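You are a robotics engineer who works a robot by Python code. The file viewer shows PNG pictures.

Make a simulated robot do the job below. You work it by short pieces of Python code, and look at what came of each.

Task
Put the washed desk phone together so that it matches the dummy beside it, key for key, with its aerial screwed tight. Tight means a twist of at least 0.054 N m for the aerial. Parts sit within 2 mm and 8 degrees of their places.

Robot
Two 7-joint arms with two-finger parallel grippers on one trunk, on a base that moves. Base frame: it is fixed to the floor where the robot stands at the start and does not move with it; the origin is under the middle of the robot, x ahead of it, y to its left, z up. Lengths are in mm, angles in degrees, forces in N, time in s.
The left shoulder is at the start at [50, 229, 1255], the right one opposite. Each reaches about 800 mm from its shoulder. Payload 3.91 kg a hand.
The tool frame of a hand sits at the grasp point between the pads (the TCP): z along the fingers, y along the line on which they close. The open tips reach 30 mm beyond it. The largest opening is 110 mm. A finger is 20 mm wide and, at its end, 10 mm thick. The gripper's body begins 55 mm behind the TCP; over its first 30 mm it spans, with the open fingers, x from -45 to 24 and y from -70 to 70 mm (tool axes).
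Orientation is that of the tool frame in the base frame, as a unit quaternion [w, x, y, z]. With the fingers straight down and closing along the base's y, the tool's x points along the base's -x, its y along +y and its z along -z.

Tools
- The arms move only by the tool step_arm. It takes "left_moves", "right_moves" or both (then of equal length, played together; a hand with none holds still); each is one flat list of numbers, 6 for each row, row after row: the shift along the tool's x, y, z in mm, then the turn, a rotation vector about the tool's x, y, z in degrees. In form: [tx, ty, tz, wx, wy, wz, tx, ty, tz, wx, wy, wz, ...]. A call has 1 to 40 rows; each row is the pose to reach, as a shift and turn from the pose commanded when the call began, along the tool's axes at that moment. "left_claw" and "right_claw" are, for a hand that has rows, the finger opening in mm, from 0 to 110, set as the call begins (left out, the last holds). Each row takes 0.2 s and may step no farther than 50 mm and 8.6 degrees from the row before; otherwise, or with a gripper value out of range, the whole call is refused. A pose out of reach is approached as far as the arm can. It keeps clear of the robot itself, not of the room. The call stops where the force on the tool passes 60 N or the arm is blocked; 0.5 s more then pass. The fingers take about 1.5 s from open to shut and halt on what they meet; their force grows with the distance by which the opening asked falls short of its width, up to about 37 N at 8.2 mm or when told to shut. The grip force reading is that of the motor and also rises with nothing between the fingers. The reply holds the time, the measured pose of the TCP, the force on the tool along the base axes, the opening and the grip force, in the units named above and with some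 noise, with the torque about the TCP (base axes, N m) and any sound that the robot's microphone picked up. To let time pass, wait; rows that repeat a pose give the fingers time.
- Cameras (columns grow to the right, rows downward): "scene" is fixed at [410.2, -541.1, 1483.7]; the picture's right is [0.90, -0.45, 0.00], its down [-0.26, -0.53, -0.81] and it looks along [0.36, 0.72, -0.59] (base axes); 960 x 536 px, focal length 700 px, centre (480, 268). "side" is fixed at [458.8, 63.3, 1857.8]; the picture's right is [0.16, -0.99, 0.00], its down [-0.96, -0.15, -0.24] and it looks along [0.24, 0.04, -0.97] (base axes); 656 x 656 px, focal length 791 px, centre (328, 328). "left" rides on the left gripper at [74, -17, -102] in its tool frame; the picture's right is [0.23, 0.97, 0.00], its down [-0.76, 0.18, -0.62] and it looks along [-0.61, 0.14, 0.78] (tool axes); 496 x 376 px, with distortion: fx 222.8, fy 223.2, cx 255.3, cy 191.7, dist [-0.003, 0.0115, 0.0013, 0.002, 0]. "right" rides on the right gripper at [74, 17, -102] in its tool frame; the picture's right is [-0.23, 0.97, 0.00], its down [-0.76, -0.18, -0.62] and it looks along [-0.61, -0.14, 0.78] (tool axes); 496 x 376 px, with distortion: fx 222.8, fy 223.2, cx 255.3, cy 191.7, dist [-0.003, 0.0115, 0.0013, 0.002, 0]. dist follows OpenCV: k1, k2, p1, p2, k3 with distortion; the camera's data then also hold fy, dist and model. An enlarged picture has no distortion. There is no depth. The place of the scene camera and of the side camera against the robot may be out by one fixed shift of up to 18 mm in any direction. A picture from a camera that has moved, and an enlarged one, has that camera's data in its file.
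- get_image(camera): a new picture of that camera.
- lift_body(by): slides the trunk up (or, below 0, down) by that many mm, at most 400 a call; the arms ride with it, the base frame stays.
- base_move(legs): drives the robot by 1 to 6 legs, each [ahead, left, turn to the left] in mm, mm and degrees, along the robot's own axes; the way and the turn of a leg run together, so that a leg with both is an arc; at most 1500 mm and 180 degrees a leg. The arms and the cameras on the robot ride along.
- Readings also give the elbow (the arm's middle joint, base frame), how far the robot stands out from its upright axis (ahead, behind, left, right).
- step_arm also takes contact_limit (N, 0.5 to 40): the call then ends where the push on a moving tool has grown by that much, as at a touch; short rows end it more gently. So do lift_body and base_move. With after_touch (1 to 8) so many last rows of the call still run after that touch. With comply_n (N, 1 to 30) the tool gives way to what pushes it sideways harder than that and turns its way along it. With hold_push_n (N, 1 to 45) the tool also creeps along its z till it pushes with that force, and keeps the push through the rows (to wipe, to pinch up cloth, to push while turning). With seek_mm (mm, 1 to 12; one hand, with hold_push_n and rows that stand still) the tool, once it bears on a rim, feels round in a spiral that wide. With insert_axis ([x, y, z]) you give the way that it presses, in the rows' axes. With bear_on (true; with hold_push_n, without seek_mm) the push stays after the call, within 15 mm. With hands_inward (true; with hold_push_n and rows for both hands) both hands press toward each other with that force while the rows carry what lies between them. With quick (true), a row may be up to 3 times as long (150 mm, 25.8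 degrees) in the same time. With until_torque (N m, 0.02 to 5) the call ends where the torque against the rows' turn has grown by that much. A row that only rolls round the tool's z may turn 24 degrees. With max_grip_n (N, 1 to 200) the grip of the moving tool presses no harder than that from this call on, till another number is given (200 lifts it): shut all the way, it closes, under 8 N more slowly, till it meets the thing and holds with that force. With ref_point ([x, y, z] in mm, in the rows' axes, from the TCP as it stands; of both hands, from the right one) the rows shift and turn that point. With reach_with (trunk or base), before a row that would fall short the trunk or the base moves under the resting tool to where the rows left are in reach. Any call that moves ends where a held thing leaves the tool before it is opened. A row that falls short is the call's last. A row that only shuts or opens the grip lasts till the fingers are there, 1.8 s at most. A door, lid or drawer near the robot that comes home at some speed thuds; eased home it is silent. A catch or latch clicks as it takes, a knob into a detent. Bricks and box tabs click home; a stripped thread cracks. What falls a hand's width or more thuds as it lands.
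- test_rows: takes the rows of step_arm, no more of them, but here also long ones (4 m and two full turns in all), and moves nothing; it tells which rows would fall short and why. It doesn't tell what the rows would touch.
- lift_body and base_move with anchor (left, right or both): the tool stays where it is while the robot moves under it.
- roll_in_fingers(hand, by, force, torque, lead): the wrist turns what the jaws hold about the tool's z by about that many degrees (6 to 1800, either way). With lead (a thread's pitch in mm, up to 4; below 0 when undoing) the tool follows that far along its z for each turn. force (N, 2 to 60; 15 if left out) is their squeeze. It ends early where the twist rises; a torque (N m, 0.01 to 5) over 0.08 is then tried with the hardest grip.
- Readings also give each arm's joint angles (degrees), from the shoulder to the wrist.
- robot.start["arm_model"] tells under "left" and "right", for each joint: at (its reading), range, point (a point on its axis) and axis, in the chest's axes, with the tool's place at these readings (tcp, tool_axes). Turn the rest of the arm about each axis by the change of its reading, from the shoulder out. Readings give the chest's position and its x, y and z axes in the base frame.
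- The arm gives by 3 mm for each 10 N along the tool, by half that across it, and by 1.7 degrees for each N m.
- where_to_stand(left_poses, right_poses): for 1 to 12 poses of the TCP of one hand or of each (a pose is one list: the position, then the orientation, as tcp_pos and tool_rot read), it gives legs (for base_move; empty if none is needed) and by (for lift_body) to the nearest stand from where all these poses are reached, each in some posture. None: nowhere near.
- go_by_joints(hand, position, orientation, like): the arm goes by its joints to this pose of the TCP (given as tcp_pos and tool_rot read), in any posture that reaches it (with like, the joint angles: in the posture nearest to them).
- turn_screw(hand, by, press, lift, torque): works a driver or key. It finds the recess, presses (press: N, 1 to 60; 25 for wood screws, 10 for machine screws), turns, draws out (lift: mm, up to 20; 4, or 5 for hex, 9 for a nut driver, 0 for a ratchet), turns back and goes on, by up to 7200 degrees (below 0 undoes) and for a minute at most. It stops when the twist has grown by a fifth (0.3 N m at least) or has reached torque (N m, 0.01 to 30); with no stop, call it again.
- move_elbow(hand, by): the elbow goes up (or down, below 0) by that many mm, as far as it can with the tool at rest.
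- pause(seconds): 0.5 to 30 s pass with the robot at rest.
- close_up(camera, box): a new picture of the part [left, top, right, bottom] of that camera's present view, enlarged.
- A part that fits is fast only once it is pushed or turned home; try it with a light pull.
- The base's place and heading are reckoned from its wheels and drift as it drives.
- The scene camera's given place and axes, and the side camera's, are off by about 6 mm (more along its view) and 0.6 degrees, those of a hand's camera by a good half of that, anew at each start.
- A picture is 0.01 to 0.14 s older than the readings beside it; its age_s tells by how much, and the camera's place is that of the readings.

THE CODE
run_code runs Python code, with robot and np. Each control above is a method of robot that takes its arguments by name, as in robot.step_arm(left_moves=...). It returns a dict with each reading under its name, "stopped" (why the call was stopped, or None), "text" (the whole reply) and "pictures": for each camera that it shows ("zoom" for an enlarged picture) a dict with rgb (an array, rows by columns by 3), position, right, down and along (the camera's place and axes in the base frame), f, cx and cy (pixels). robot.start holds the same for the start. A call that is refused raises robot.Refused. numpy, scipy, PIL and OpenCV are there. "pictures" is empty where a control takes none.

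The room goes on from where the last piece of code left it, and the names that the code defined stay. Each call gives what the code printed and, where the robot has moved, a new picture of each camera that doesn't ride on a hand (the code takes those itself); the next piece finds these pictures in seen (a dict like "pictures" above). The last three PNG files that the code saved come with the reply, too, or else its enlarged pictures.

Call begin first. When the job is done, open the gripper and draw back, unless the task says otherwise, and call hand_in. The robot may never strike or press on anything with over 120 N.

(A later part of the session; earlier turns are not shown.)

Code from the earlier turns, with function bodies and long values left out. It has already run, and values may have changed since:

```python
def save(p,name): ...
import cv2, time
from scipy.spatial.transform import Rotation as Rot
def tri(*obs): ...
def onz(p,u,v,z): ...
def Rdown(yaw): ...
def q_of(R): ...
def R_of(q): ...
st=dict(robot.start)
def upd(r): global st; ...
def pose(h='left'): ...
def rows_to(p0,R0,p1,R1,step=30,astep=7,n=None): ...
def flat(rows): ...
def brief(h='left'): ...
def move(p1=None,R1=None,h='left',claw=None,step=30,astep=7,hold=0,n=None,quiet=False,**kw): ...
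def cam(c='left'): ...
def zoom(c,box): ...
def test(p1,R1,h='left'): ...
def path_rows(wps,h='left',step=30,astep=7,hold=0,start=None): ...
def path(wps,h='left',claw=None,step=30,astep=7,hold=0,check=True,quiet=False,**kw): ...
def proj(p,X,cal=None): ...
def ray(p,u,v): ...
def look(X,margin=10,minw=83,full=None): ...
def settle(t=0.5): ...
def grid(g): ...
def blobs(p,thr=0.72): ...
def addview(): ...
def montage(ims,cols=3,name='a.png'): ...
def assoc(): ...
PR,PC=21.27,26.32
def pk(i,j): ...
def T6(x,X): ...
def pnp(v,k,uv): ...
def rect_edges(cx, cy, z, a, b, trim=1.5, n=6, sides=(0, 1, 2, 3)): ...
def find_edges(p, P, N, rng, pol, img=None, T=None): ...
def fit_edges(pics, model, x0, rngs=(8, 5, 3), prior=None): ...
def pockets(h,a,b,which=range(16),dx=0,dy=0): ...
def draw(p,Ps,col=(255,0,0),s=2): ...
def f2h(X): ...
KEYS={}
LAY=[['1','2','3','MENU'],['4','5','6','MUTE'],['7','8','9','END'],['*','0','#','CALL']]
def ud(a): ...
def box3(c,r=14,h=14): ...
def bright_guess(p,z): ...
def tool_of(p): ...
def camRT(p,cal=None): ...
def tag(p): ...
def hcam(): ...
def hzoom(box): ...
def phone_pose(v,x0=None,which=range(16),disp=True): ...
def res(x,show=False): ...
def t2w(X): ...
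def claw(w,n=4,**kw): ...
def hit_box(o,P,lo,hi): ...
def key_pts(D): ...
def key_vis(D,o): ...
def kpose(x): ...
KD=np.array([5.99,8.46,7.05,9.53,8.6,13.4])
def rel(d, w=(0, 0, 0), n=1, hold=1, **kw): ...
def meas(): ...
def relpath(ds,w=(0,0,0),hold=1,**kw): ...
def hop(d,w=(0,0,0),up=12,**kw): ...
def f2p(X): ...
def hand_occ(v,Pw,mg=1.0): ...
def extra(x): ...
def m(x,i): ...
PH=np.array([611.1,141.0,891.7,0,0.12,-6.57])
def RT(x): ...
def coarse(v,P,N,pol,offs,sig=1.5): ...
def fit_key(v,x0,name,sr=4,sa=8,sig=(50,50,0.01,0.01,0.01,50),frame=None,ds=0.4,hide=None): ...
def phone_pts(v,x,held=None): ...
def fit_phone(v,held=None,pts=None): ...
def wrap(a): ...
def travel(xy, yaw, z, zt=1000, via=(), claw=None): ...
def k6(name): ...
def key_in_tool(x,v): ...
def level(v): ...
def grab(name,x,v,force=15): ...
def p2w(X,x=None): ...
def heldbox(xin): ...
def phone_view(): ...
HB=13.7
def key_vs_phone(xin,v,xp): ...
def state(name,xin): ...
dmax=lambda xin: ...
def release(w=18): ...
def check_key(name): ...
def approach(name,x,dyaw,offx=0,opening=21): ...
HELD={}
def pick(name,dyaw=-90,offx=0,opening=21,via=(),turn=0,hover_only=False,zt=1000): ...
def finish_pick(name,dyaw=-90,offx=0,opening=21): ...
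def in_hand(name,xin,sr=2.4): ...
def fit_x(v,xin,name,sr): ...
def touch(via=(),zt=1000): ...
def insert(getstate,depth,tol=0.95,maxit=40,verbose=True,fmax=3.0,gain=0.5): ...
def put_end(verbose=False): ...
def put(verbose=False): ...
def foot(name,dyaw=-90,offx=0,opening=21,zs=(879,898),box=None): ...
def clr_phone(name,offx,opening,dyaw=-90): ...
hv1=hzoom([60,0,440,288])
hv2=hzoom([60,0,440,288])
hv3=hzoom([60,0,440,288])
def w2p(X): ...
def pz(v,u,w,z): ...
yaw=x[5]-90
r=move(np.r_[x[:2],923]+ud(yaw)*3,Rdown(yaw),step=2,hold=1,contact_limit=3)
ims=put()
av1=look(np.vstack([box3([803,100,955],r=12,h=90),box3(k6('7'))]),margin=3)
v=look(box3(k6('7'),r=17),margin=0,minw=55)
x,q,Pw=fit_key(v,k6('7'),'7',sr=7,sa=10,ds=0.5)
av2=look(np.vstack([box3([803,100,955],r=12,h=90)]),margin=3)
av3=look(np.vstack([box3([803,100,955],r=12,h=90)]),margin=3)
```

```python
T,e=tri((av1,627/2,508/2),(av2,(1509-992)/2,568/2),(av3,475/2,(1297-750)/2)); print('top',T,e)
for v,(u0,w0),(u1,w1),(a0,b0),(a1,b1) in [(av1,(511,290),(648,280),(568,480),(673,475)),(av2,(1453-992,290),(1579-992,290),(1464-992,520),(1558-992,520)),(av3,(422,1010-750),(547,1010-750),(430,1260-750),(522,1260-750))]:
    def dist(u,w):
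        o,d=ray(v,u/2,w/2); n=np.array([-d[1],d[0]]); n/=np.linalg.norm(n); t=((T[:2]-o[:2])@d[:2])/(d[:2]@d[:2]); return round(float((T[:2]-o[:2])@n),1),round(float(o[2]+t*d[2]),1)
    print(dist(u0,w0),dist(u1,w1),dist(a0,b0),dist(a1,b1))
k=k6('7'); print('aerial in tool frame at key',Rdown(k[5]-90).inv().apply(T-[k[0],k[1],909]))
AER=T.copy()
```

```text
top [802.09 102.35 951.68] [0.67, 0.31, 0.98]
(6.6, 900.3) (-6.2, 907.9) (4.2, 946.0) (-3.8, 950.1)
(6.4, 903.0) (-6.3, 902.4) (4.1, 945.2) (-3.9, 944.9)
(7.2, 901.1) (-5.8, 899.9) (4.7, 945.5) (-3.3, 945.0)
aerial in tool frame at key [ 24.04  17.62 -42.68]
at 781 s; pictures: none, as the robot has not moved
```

```python
x=k6('7'); yaw=x[5]-90; c=x[:2]+ud(yaw)[:2]*4.5
travel(c,yaw,995,zt=995,claw=21); move(np.r_[c,990],Rdown(yaw),hold=5)
r=move(np.r_[c,955],Rdown(yaw),step=5,hold=1,contact_limit=3); assert not r['stopped']
r=move(np.r_[c,924],Rdown(yaw),step=5,hold=1,contact_limit=3); assert not r['stopped']
finish_pick('7',offx=4); rel([2,-2,60],n=8); touch(); ims=put(); montage(ims)
```

```text
t=783.9 left p=[814.3  70.8 990.8] yaw=-37.8 z=[0.006, -0.002, -1.0] F=[-0.5, 0.7, 0.0] w=22.4 gf=0.1 stop=None
t=786.1 left p=[813.5  71.3 953.8] yaw=-37.9 z=[-0.004, -0.001, -1.0] F=[0.1, -0.1, -0.3] w=20.6 gf=0.1 stop=None
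t=787.6 left p=[813.4  70.6 924.2] yaw=-37.9 z=[-0.004, -0.001, -1.0] F=[-0.3, -0.4, 1.0] w=20.6 gf=0.0 stop=None
 at key 7 [809.22  74.52  52.48] {'e': 0.49, 'n': 68, 'fr': 0.66, 'sc': 0.76} err [0.2  0.83 0.2 ] its 3 zh 909.4 read 909.8
 grip 11.2 11.2 15.2 [ -4.15   1.13 -27.69  -0.11  -0.04  89.57]
 touch F 2.3 dz -0.89 in hand [ -3.81   0.25 -26.8    0.    -0.03  89.98] {'e': 0.8, 'n': 41, 'fr': 0.54, 'sc': 0.52} overlap 2.9 mat 868.9
Traceback (most recent call last):
  File "code56", line 6, in <module>
    finish_pick('7',offx=4); rel([2,-2,60],n=8); touch(); ims=put(); montage(ims)
                                                 ~~~~~^^
  File "code34", line 68, in touch
    assert q['fr']>0.55,q
           ^^^^^^^^^^^^
AssertionError: {'e': 0.8, 'n': 41, 'fr': 0.54, 'sc': 0.52}
at 805 s; pictures: scene, side, 1463_zoom.png, 1466_zoom.png, 1469_zoom.png
```

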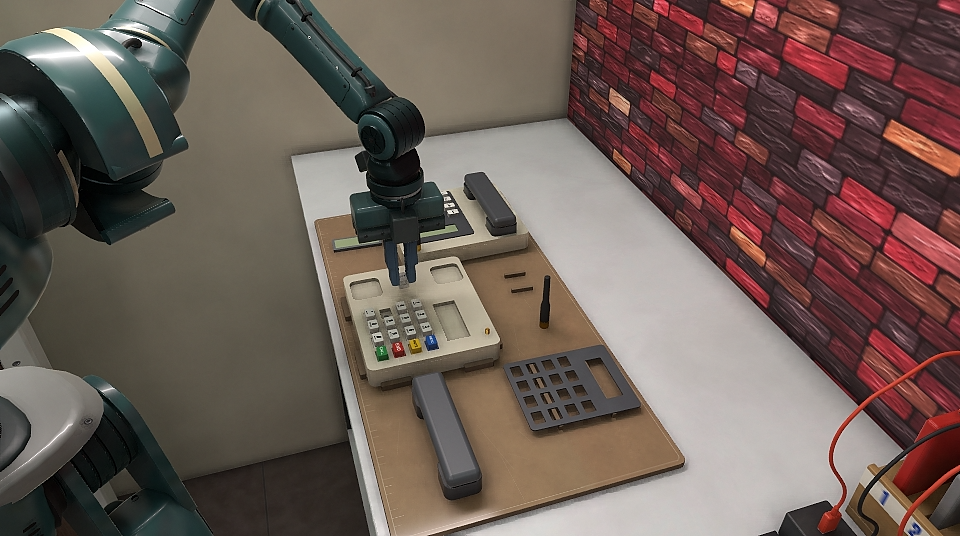

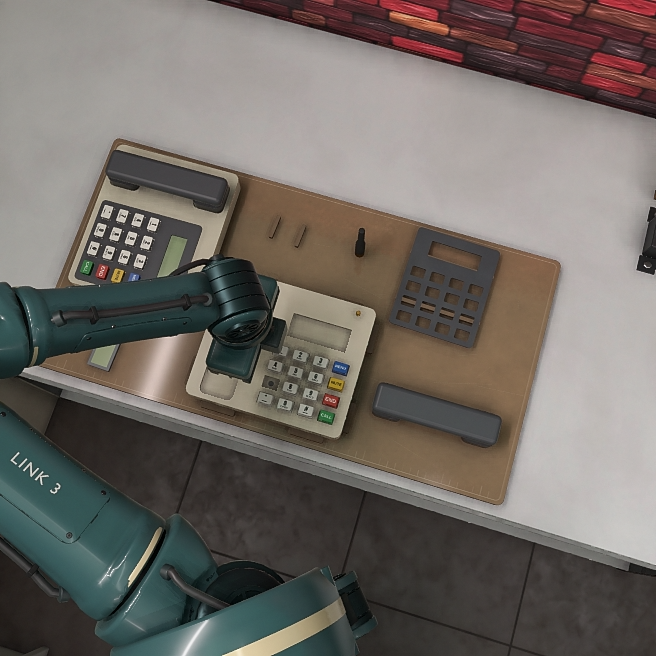

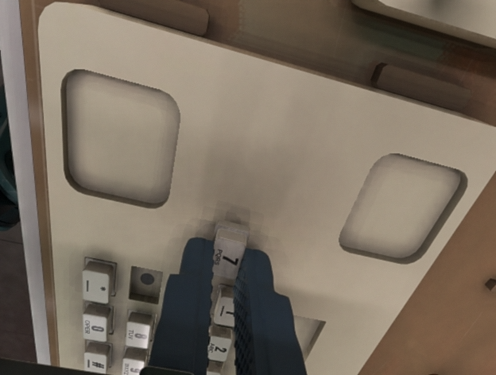

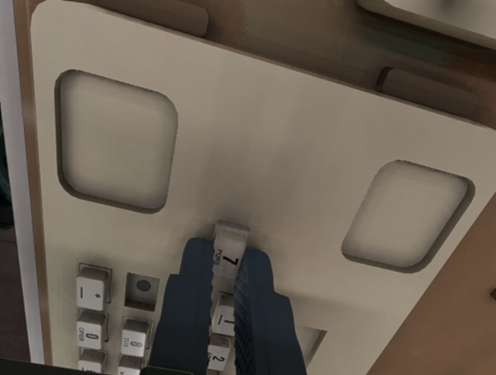

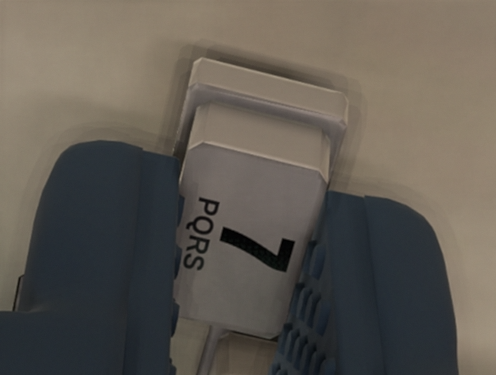

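```python
xin=HELD['xin'].copy(); p,R=pose(); v=look(box3((R*Rdown(0).inv()).apply(xin[:3])+p,r=13),margin=0,minw=55)
outs=[]
for pt in (-4,-2,0,2,4):
    for dx in (-0.4,0,0.4):
        x0=xin+[dx,0,0,0,pt,0]; x,q,Pw=fit_key(v,x0,'7',sr=0,sig=(3,.005,.005,.01,3,.02),frame=level(v)); outs.append((q['fr']*q['n'],x,q,Pw))
outs.sort(key=lambda o:-o[0])
for o in outs[:5]: print(o[1],o[2])
montage([draw(v,outs[0][3]),cv2.resize(HELD['hand'],None,fx=2,fy=2)],2)
```

```text
[ -3.8    0.25 -26.8    0.     0.29  89.97] {'e': 0.76, 'n': 43, 'fr': 0.6, 'sc': None}
[ -3.8    0.25 -26.8    0.     0.29  89.97] {'e': 0.76, 'n': 43, 'fr': 0.6, 'sc': None}
[ -3.8    0.25 -26.8    0.     0.3   89.97] {'e': 0.75, 'n': 43, 'fr': 0.6, 'sc': None}
[ -3.8    0.25 -26.8    0.     0.26  89.97] {'e': 0.77, 'n': 43, 'fr': 0.6, 'sc': None}
[ -3.81   0.25 -26.8    0.     0.32  89.97] {'e': 0.77, 'n': 42, 'fr': 0.6, 'sc': None}
at 805 s; pictures: a.png
```

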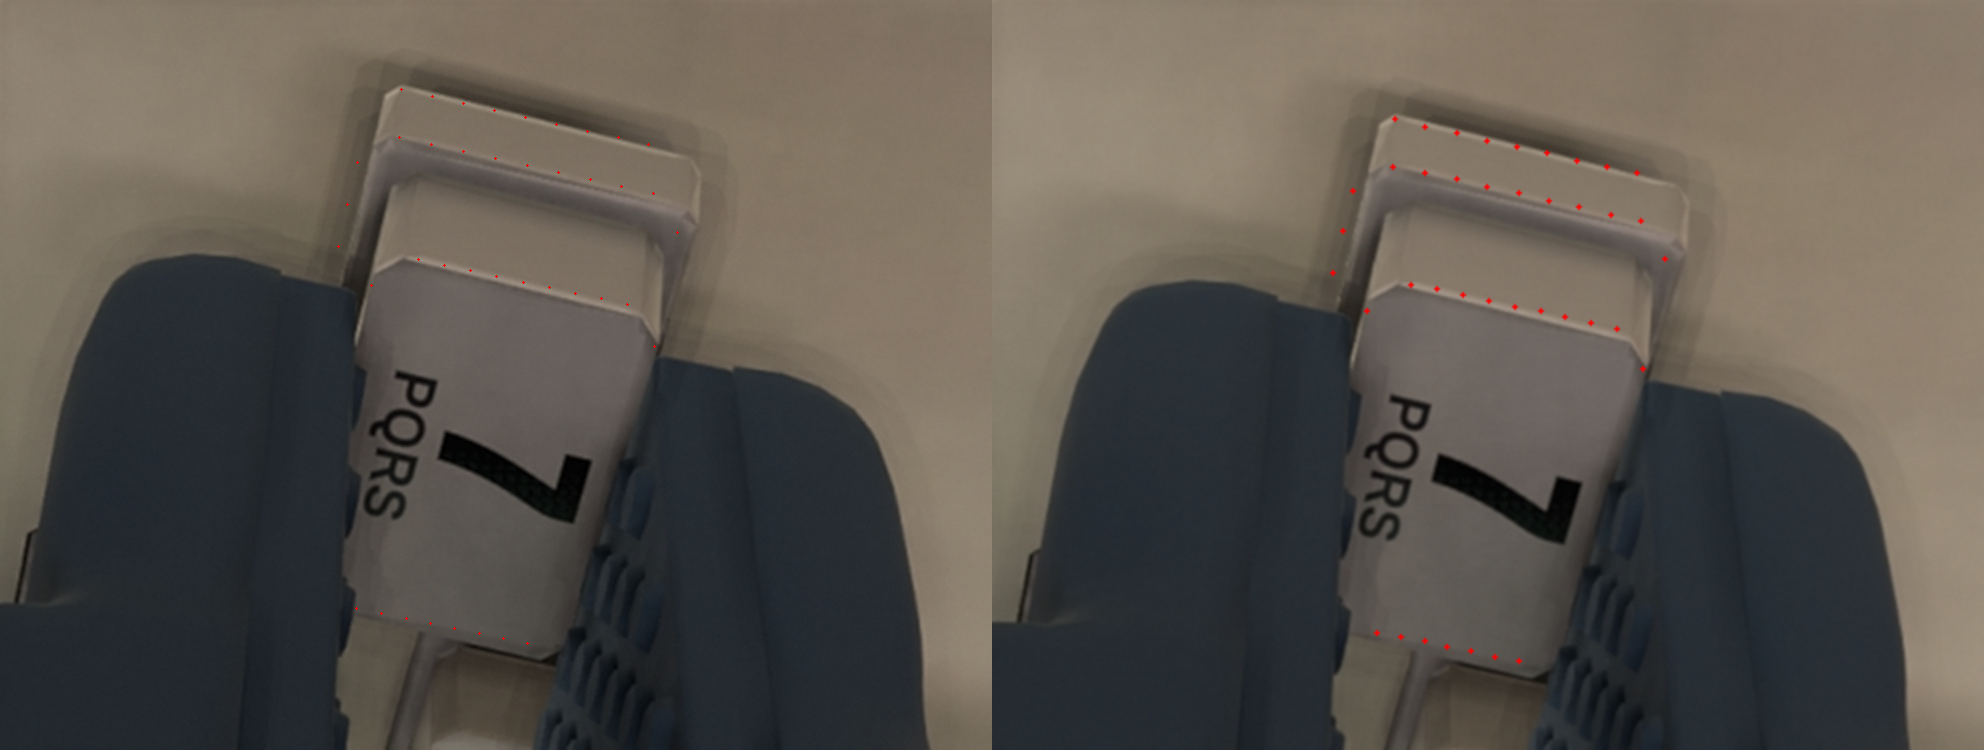

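```python
outs=[]
for rl in (1.5,3,4.5):
    x0=xin+[0,0,0,rl,0,0]; x,q,Pw=fit_key(v,x0,'7',sr=0,sig=(3,.05,.005,3,.3,.02),frame=level(v)); outs.append((q['fr']*q['n'],x,q,Pw)); print(x,q)
outs.sort(key=lambda o:-o[0]); HELD['xin']=outs[0][1]; HELD['hand']=draw(v,outs[0][3],s=1)
assert outs[0][2]['fr']>0.7
ims=put(True); montage(ims)
```

```text
[ -3.84   0.2  -26.8    3.56   0.5   89.98] {'e': 0.21, 'n': 45, 'fr': 0.89, 'sc': None}
[ -3.84   0.2  -26.8    3.56   0.5   89.98] {'e': 0.15, 'n': 45, 'fr': 0.89, 'sc': None}
[ -3.84   0.2  -26.8    3.57   0.5   89.98] {'e': 0.14, 'n': 45, 'fr': 0.89, 'sc': None}
  0 d=[-0.58 -0.08  3.74] e=[ 0.15 -0.16 -0.13] F=[ 0.  -0.1 -0.1]
  1 d=[-0.63 -0.12  1.76] e=[ 0.14 -0.14 -0.12] F=[ 0.1 -0.1  0.3]
  2 d=[ 0.29 -0.42  0.73] e=[ 0.15 -0.16 -0.12] F=[-0.8 -1.  -0.3]
  3 d=[ 0.28 -0.5  -0.8 ] e=[ 0.15 -0.15 -0.11] F=[0.1 0.6 0.3]
  4 d=[-0.37 -0.19 -1.73] e=[ 0.15 -0.15 -0.11] F=[-0.4  0.3 -0.4]
 seated 7 offset [-0.07 -0.4 ] turn -0.3 {'e': 0.51, 'n': 42, 'fr': 0.74, 'sc': 0.74}
at 815 s; pictures: scene, side, a.png
```

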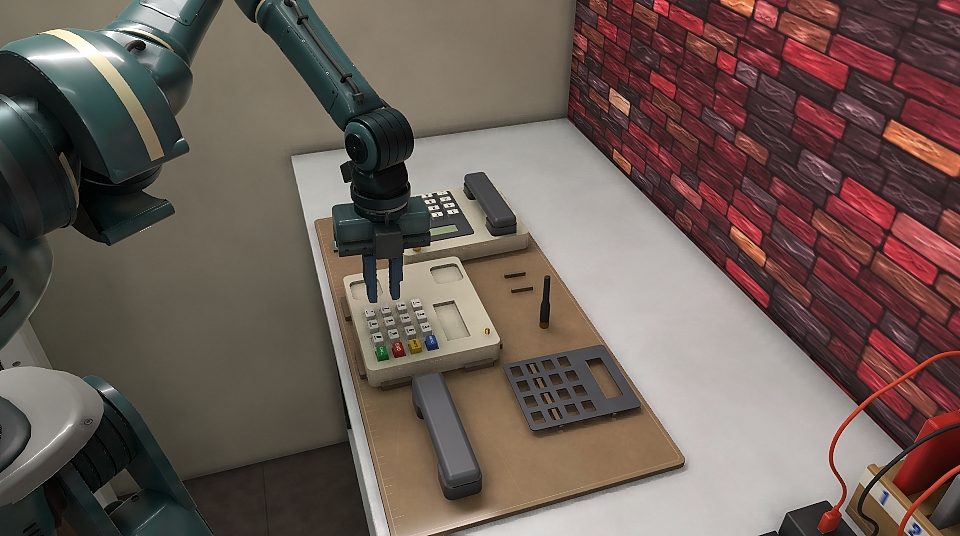

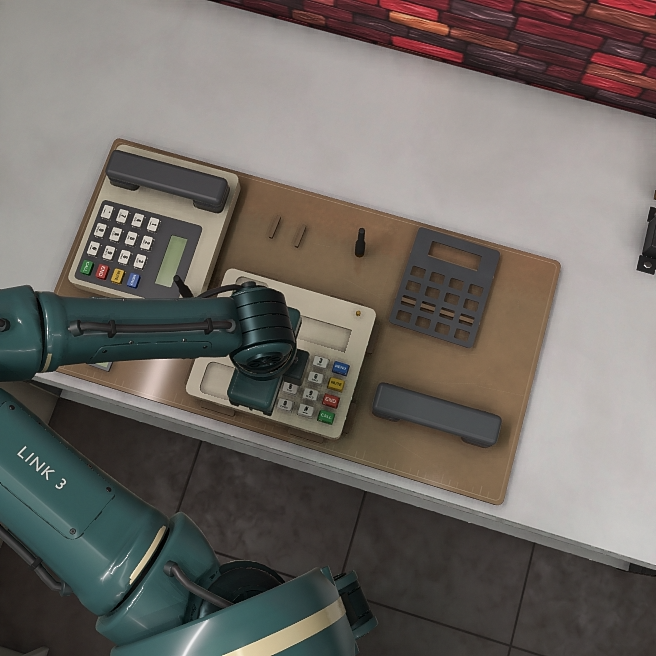

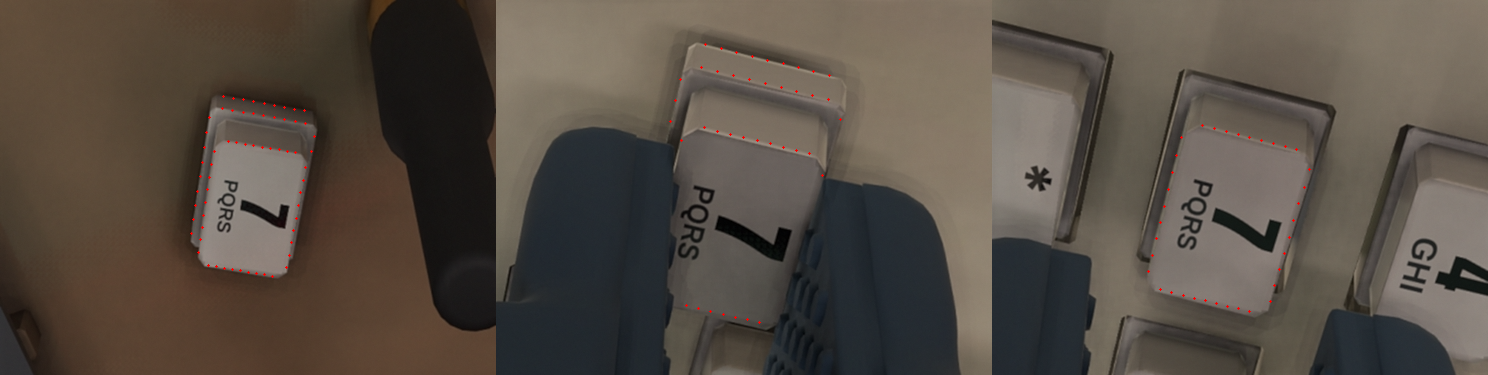

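```python
def keypad_views(yaws=(-6.6,-186.6),z=965,off=10):
    out=[]
    for yaw in yaws:
        travel(p2w([0,0,0])+ud(yaw)*off,yaw,z,zt=max(z,975),claw=110); claw(110,n=3); settle()
        v=hzoom([100,0,440,258]); xp,q,_=fit_phone(v); print(xp,q)
        zs=[look(box3(p2w([a,b,15],xp),r=27,h=9),margin=0) for a in(PR,-PR) for b in (PC,-PC)]
        out.append((xp,zs,look(box3(p2w([0,0,15],xp),r=54,h=9),margin=0)))
    return out
def key_heights(kvw):
    P,N=rect_edges(0,0,0,KD[0],KD[1],trim=1.6,n=9)
    for i in range(4):
        row=[]
        for j in range(4):
            name=LAY[i][j]; c=pk(i,j)+[0,0,HB]; pics=[o[1][(i//2)*2+j//2] for o in kvw]; fr=[RT(o[0]) for o in kvw]; pol=0 if j==3 else -1
            def m(x,k):
                R=fr[k][0]*Rot.from_euler('z',x[3],degrees=True); return R.apply(P)+fr[k][0].apply(x[:3])+fr[k][1],R.apply(N),pol
            x,e,n,f=fit_edges(pics,m,np.r_[c,0],rngs=(5,3,2)); row.append(f"{name:>4} {x[0]-c[0]:+.1f} {x[1]-c[1]:+.1f} h{x[2]-c[2]:+.1f} {x[3]:+.1f}°")
        print(' | '.join(row))
kvw=keypad_views(); key_heights(kvw)
travel([720,370],-96.6,1035,zt=1035); settle(); dv1=hzoom([60,0,440,288])
dv2=look(box3([735,385,905],r=60,h=5),margin=0)
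montage([cv2.resize(v['rgb'],None,fx=2,fy=2,interpolation=cv2.INTER_CUBIC) for v in (kvw[0][2],kvw[1][2],dv1,dv2)],2)
```

```text
[611.38 142.15 891.79  -0.06   0.18  -6.67] {'e': 0.08, 'n': 171, 'fr': 1.0}
[609.59 142.28 894.2    0.82   1.67  -7.31] {'e': 0.23, 'n': 94, 'fr': 0.96}
   1 -0.3 -0.2 h+1.0 -0.7° |    2 -0.3 +0.2 h+0.9 +0.6° |    3 -0.3 +0.1 h+0.7 +0.7° | MENU +0.1 +0.7 h+1.2 +0.0°
   4 +0.4 -1.0 h+0.8 +0.3° |    5 -0.2 -0.0 h+0.8 +0.0° |    6 +0.5 -0.2 h+0.3 +1.2° | MUTE +0.7 -0.4 h+0.2 -0.0°
   7 +0.2 +0.1 h+0.3 -1.1° |    8 +0.4 -0.5 h-0.1 +0.3° |    9 +0.0 +0.2 h-0.3 +0.2° |  END -0.0 +0.3 h+0.3 -0.3°
   * -0.2 -0.0 h-0.5 +2.1° |    0 +0.1 -0.7 h-1.2 +0.0° |    # +0.7 -0.1 h-0.4 -0.2° | CALL +0.4 -0.4 h+0.8 +0.3°
at 833 s; pictures: scene, side, a.png
```

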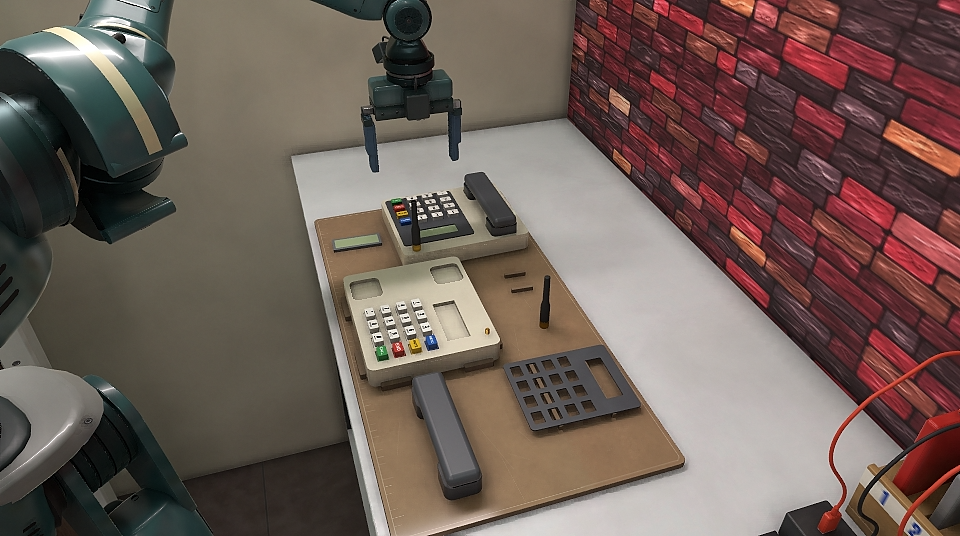

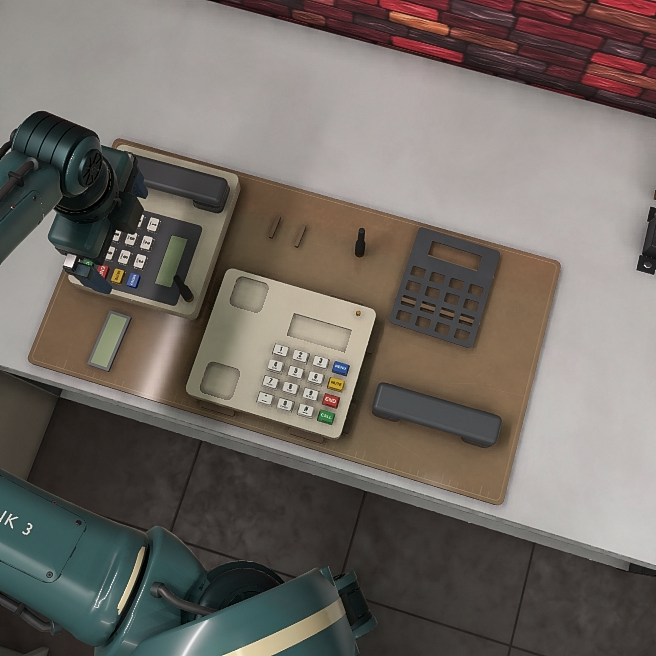

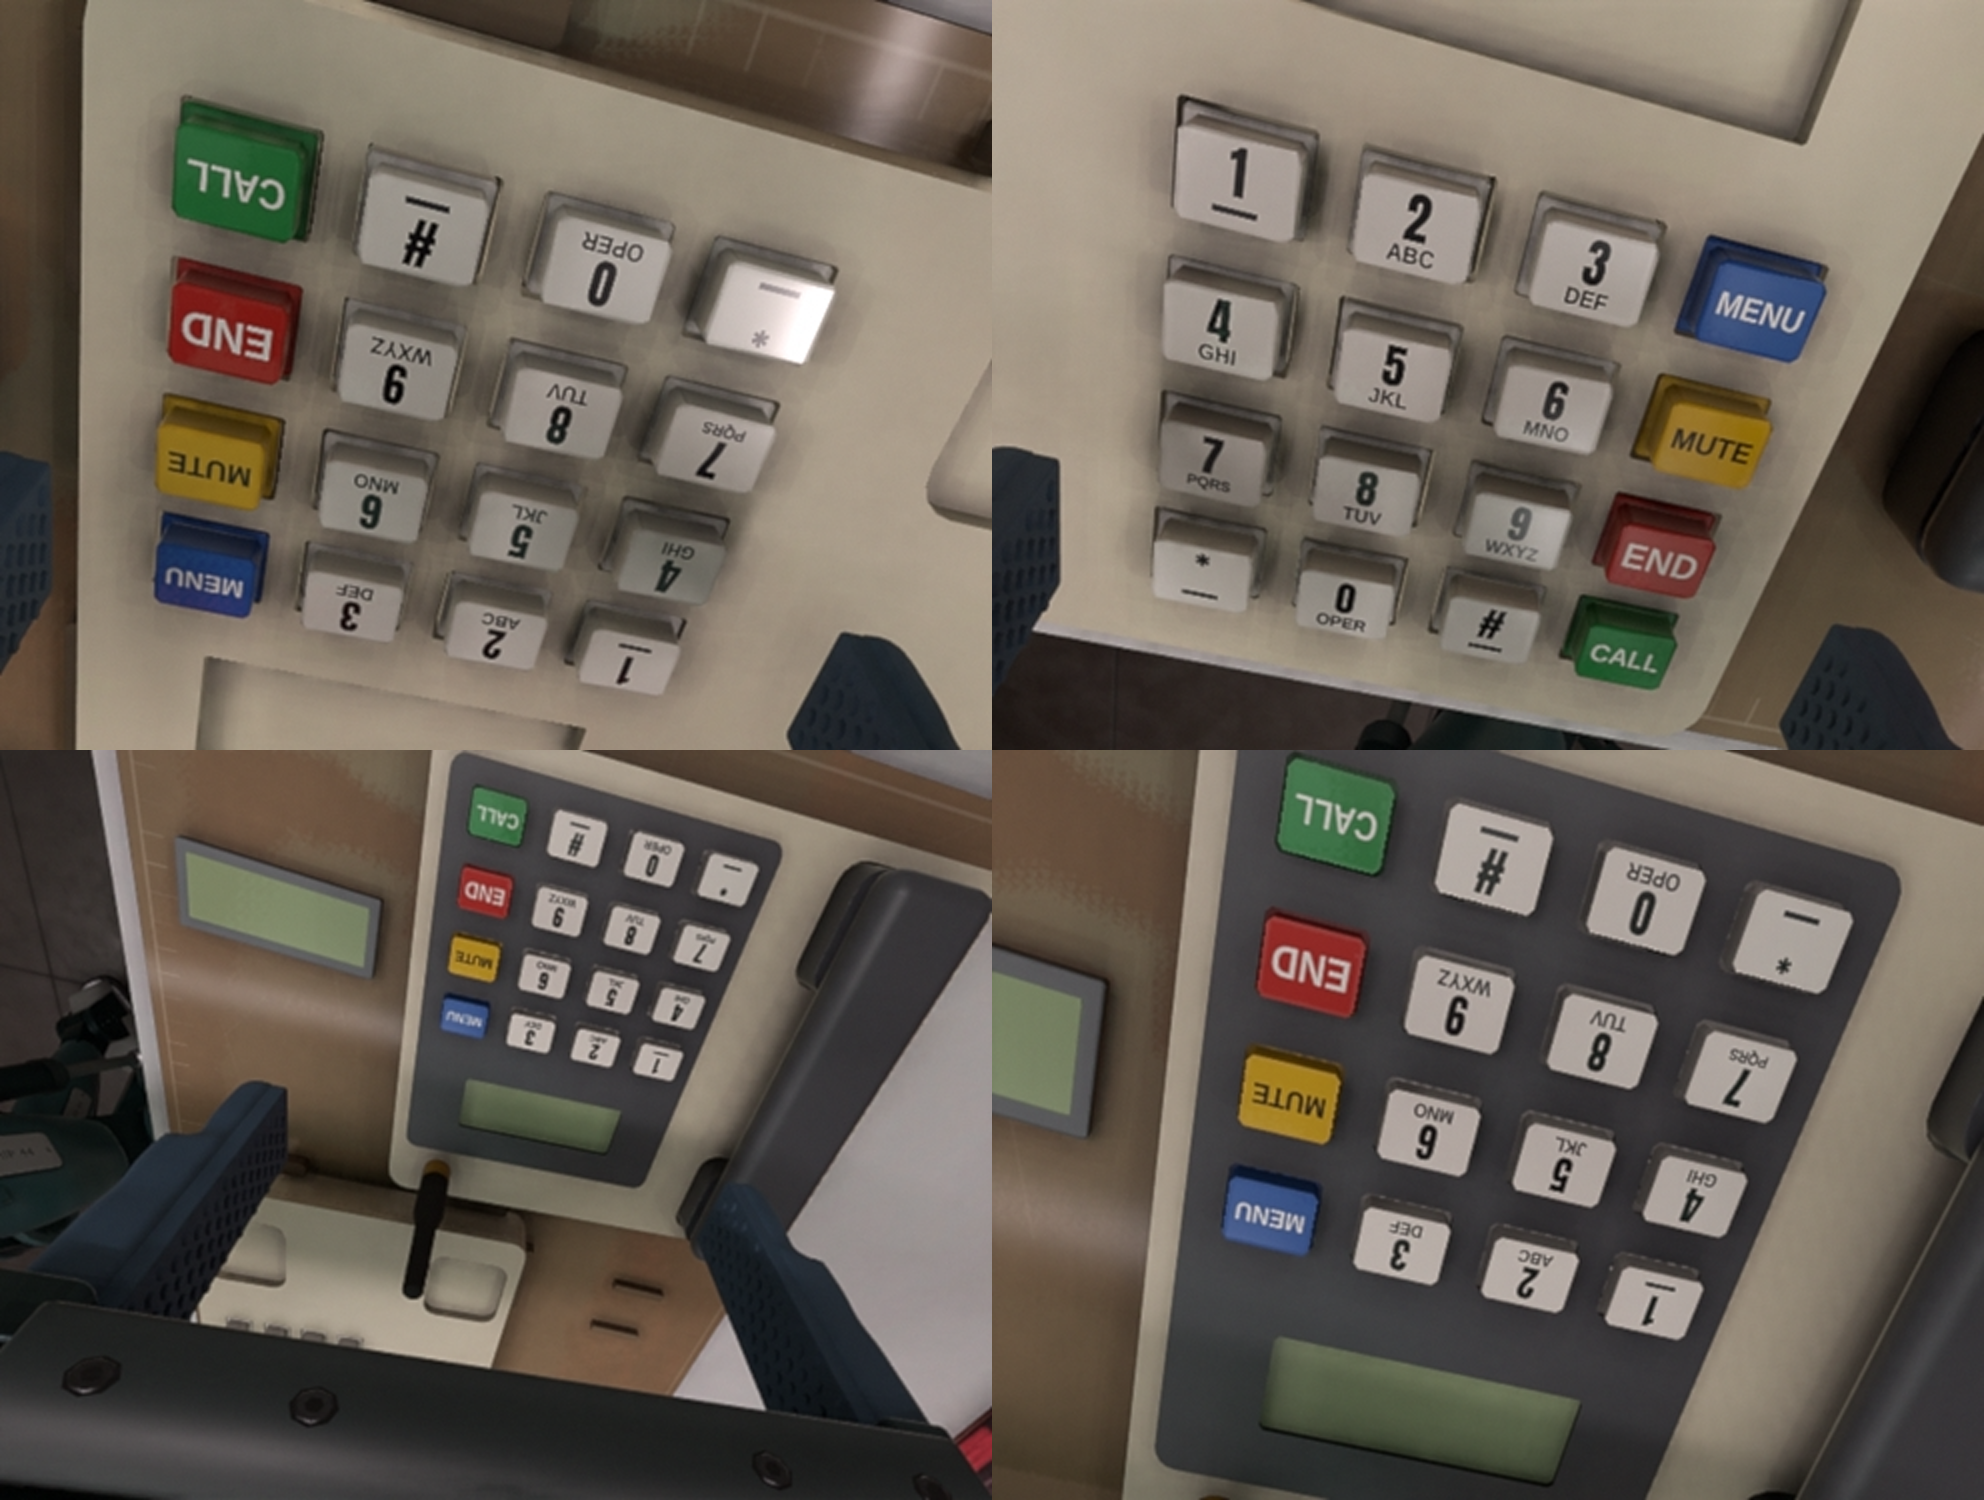

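```python
cs=np.array([onz(dv1,u/2,(w-750)/2,873) for u,w in [(177,838),(381,897),(374,978),(180,922)]]); print(cs,cs.mean(0),np.linalg.norm(cs-np.roll(cs,1,0),axis=1))
LC=cs.mean(0); a=(cs[1]+cs[2]-cs[0]-cs[3]); LY=np.degrees(np.arctan2(a[1],a[0])); print(LY)
lv_=[]
for yaw,off in [(-100,-15),(-10,-10),(60,-15)]:
    travel(LC+ud(yaw)*off,yaw,960,zt=1030 if yaw==-100 else 975,claw=100); settle(); print(st['left_joint angles'])
    R=Rot.from_euler('z',LY,degrees=True); lv_.append(look(R.apply([[a,b,c] for a in(-43,43) for b in(-20,20) for c in(0,-6)])+LC,margin=0))
montage([cv2.resize(v['rgb'],None,fx=2,fy=2,interpolation=cv2.INTER_CUBIC) for v in lv_],2)
```

```text
[[591.35 419.54 873.  ]
 [666.   409.41 873.  ]
 [662.43 379.35 873.  ]
 [586.01 391.27 873.  ]] [626.45 399.89 873.  ] [28.77 75.33 30.27 77.35]
-8.308453728956426
[30.0, 138.7, -112.4, 109.7, 146.2, -26.3, -117.0]
[27.2, 139.2, -112.3, 113.0, 149.3, -23.8, -29.3]
[27.0, 139.3, -110.3, 114.9, 145.6, -22.9, 45.8]
at 846 s; pictures: scene, side, a.png
```

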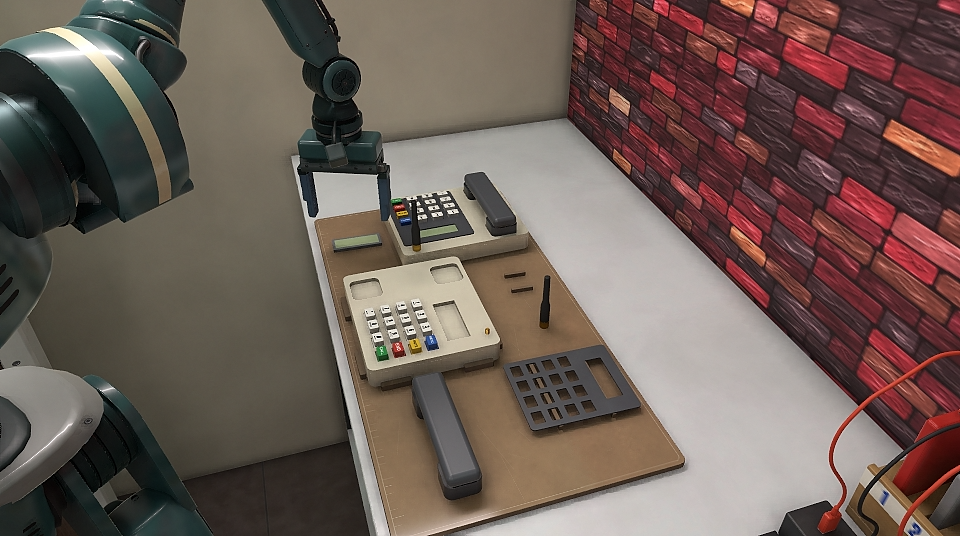

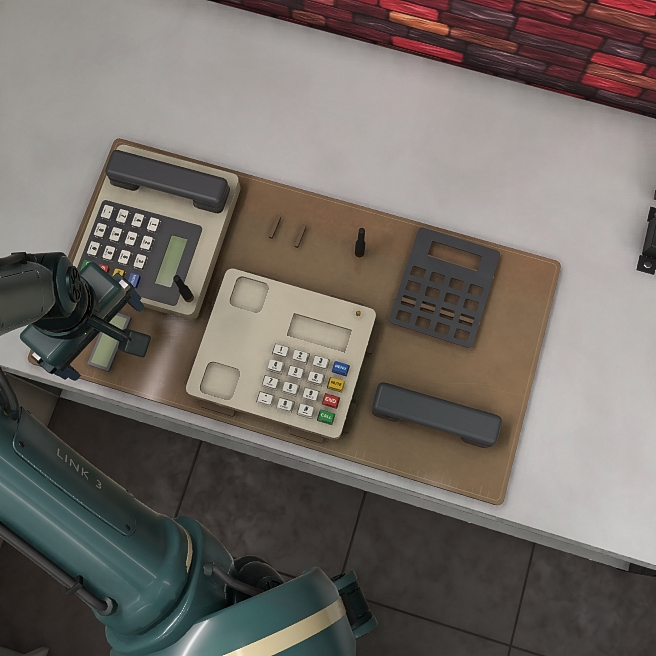

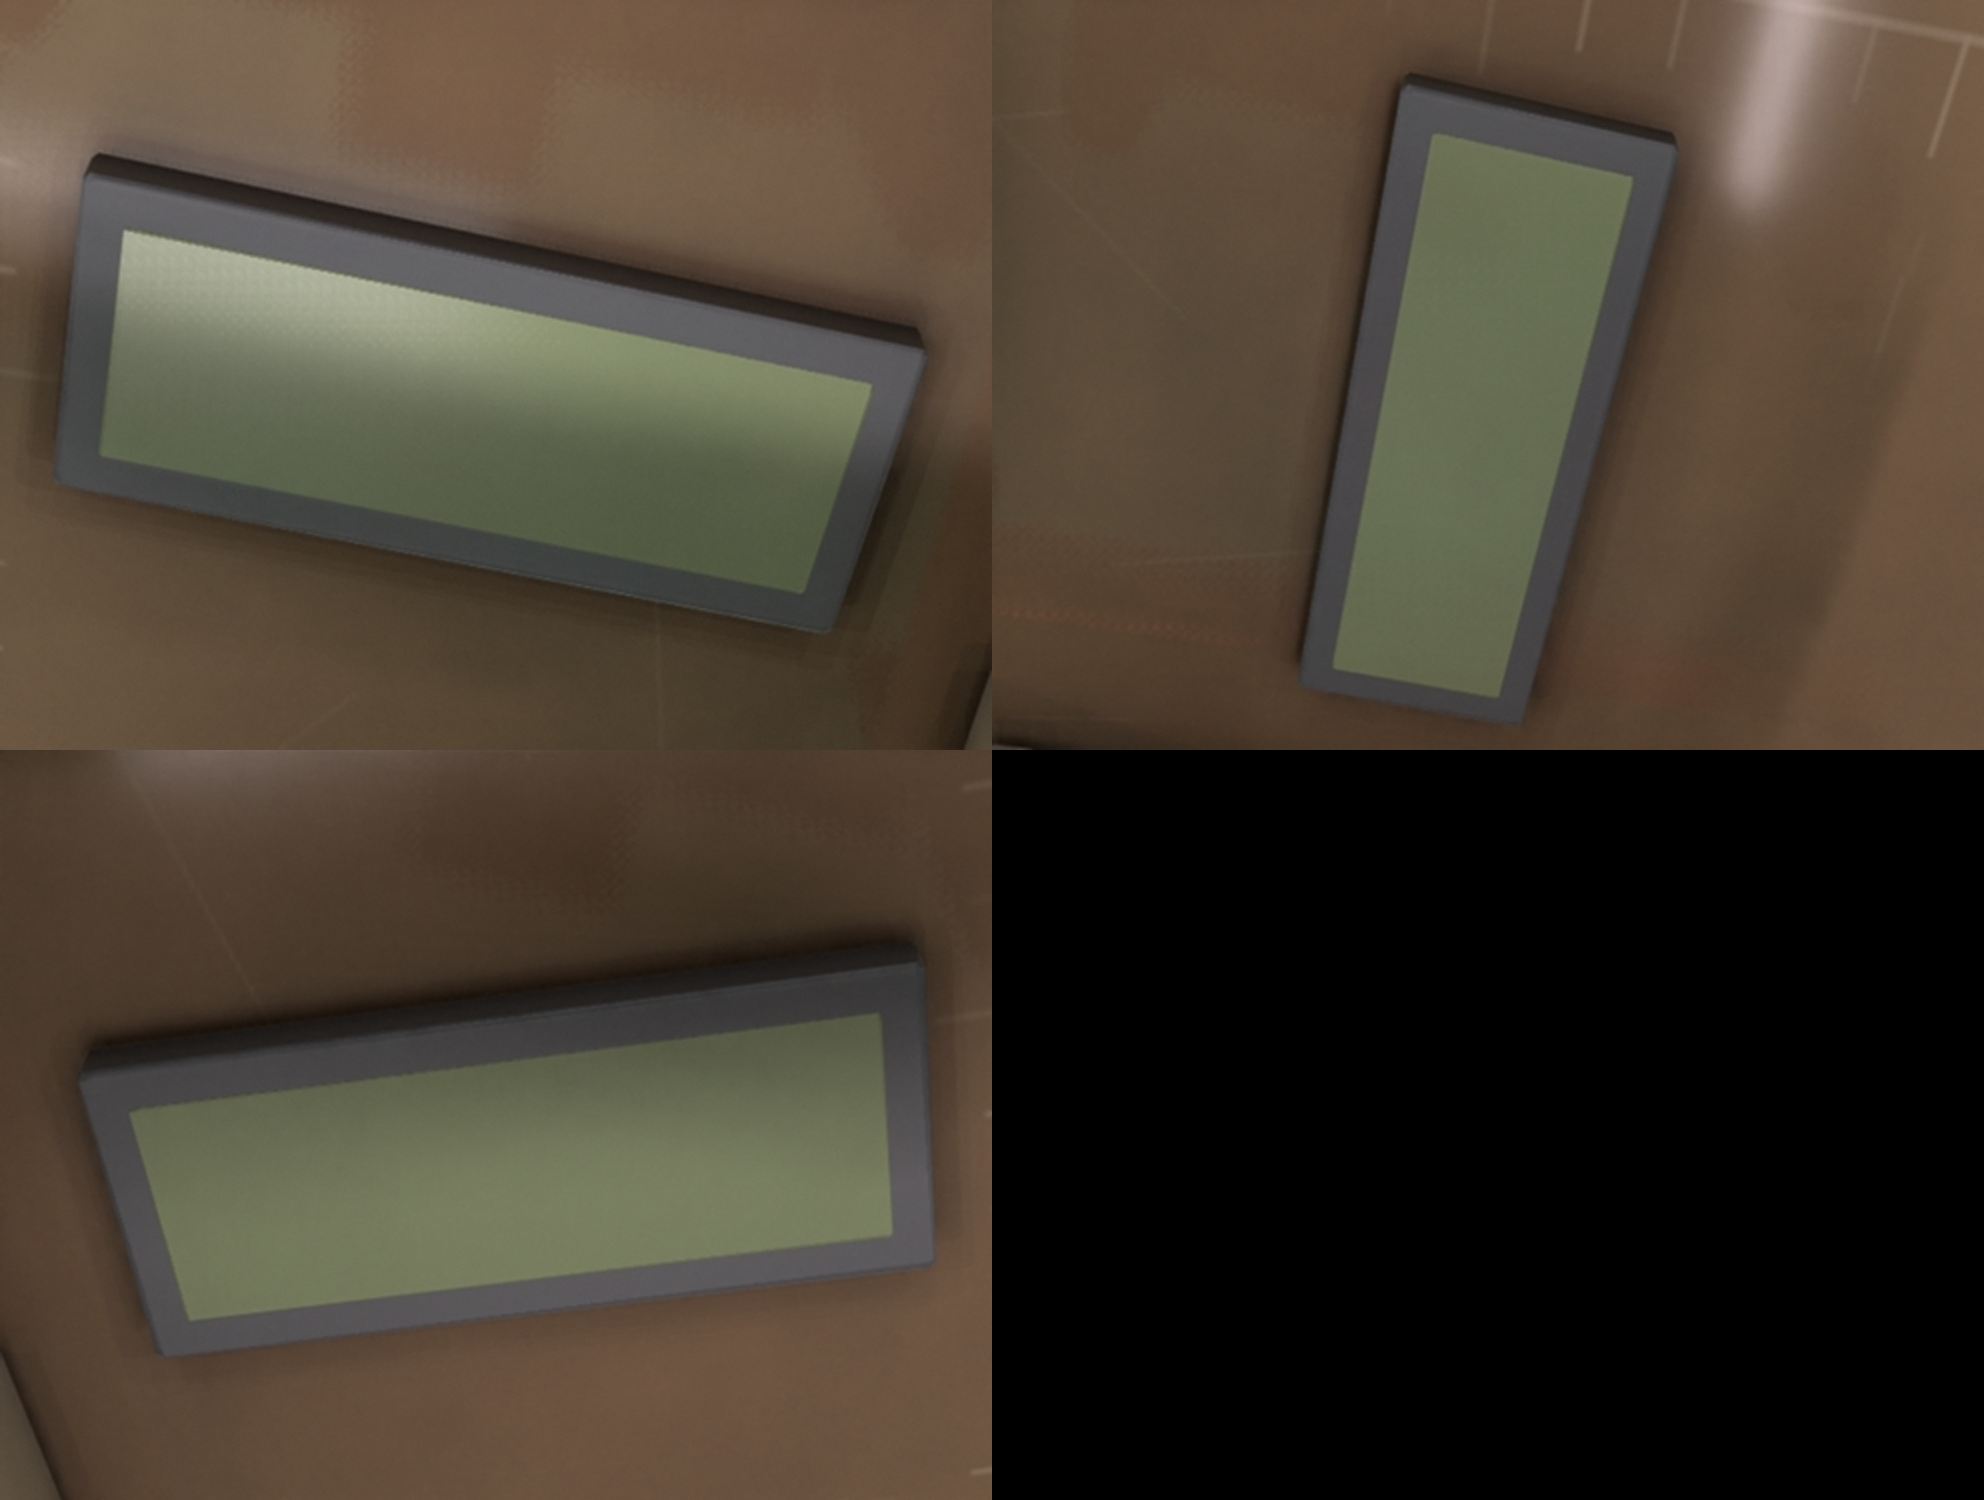

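```python
def quad(v,pts,z): return np.array([onz(v,u/2,w/2,z) for u,w in pts])
GP=[[(124,230),(872,385),(804,593),(101,456)],[(1434-992,134),(1634-992,178),(1499-992,697),(1333-992,668)],[(129,1111-750),(881,1013-750),(892,1235-750),(190,1320-750)]]
for z_ in (872,873,874,875):
    print(z_,[ (quad(v,g,z_).mean(0)[:2].round(1).tolist(), np.linalg.norm(quad(v,g,z_)-np.roll(quad(v,g,z_),1,0),axis=1).round(1).tolist()) for v,g in zip(lv_,GP)])
ZL=873.6
def m(x,i):
    # green a,b ; frame A,B, frame offset ; thickness ; per view x,y,yaw
    P1,N1=rect_edges(0,0,0,x[0],x[1],n=12); P2,N2=rect_edges(x[4],x[5],-0.3,x[2],x[3],n=12); P3,N3=rect_edges(x[4],x[5],-x[6],x[2],x[3],n=12,sides=[[1],[2],[3]][i])
    R=Rot.from_euler('z',x[9+3*i],degrees=True); t=np.array([x[7+3*i],x[8+3*i],ZL])
    return R.apply(np.vstack([P1,P2,P3]))+t,R.apply(np.vstack([N1,N2,N3])),np.r_[-np.ones(48),np.zeros(48),np.ones(12)]
x0=np.r_[34,11,38,15,0,0,5,np.concatenate([np.r_[quad(v,g,ZL).mean(0)[:2],LY] for v,g in zip(lv_,GP)])]
x,e,n,fr=fit_edges(lv_,m,x0,rngs=(6,4,2.5)); print(x,e,n,fr); LX=x
montage([draw(v,m(x,i)[0]) for i,v in enumerate(lv_)],2)
```

```text
872 [([626.7, 398.3], [22.3, 69.3, 22.4, 69.4]), ([628.0, 401.1], [69.2, 22.2, 69.1, 22.4]), ([627.1, 402.1], [22.2, 69.3, 22.3, 68.9])]
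873 [([626.7, 398.8], [22.1, 68.9, 22.2, 69.0]), ([627.5, 401.0], [68.8, 22.1, 68.7, 22.3]), ([626.9, 401.7], [22.1, 68.9, 22.2, 68.6])]
874 [([626.7, 399.3], [22.0, 68.5, 22.1, 68.6]), ([627.0, 401.0], [68.5, 22.0, 68.4, 22.2]), ([626.7, 401.2], [22.0, 68.6, 22.0, 68.2])]
875 [([626.7, 399.7], [21.9, 68.2, 22.0, 68.3]), ([626.6, 401.0], [68.1, 21.9, 68.0, 22.0]), ([626.6, 400.7], [21.9, 68.2, 21.9, 67.9])]
[ 34.36  11.08  38.32  15.09  -0.05  -0.08   6.05 626.6  399.19  -9.19 627.13 400.84  -9.05 626.89 401.26  -8.85] 0.2892091468970541 322 0.8819875776397516
at 846 s; pictures: a.png
```

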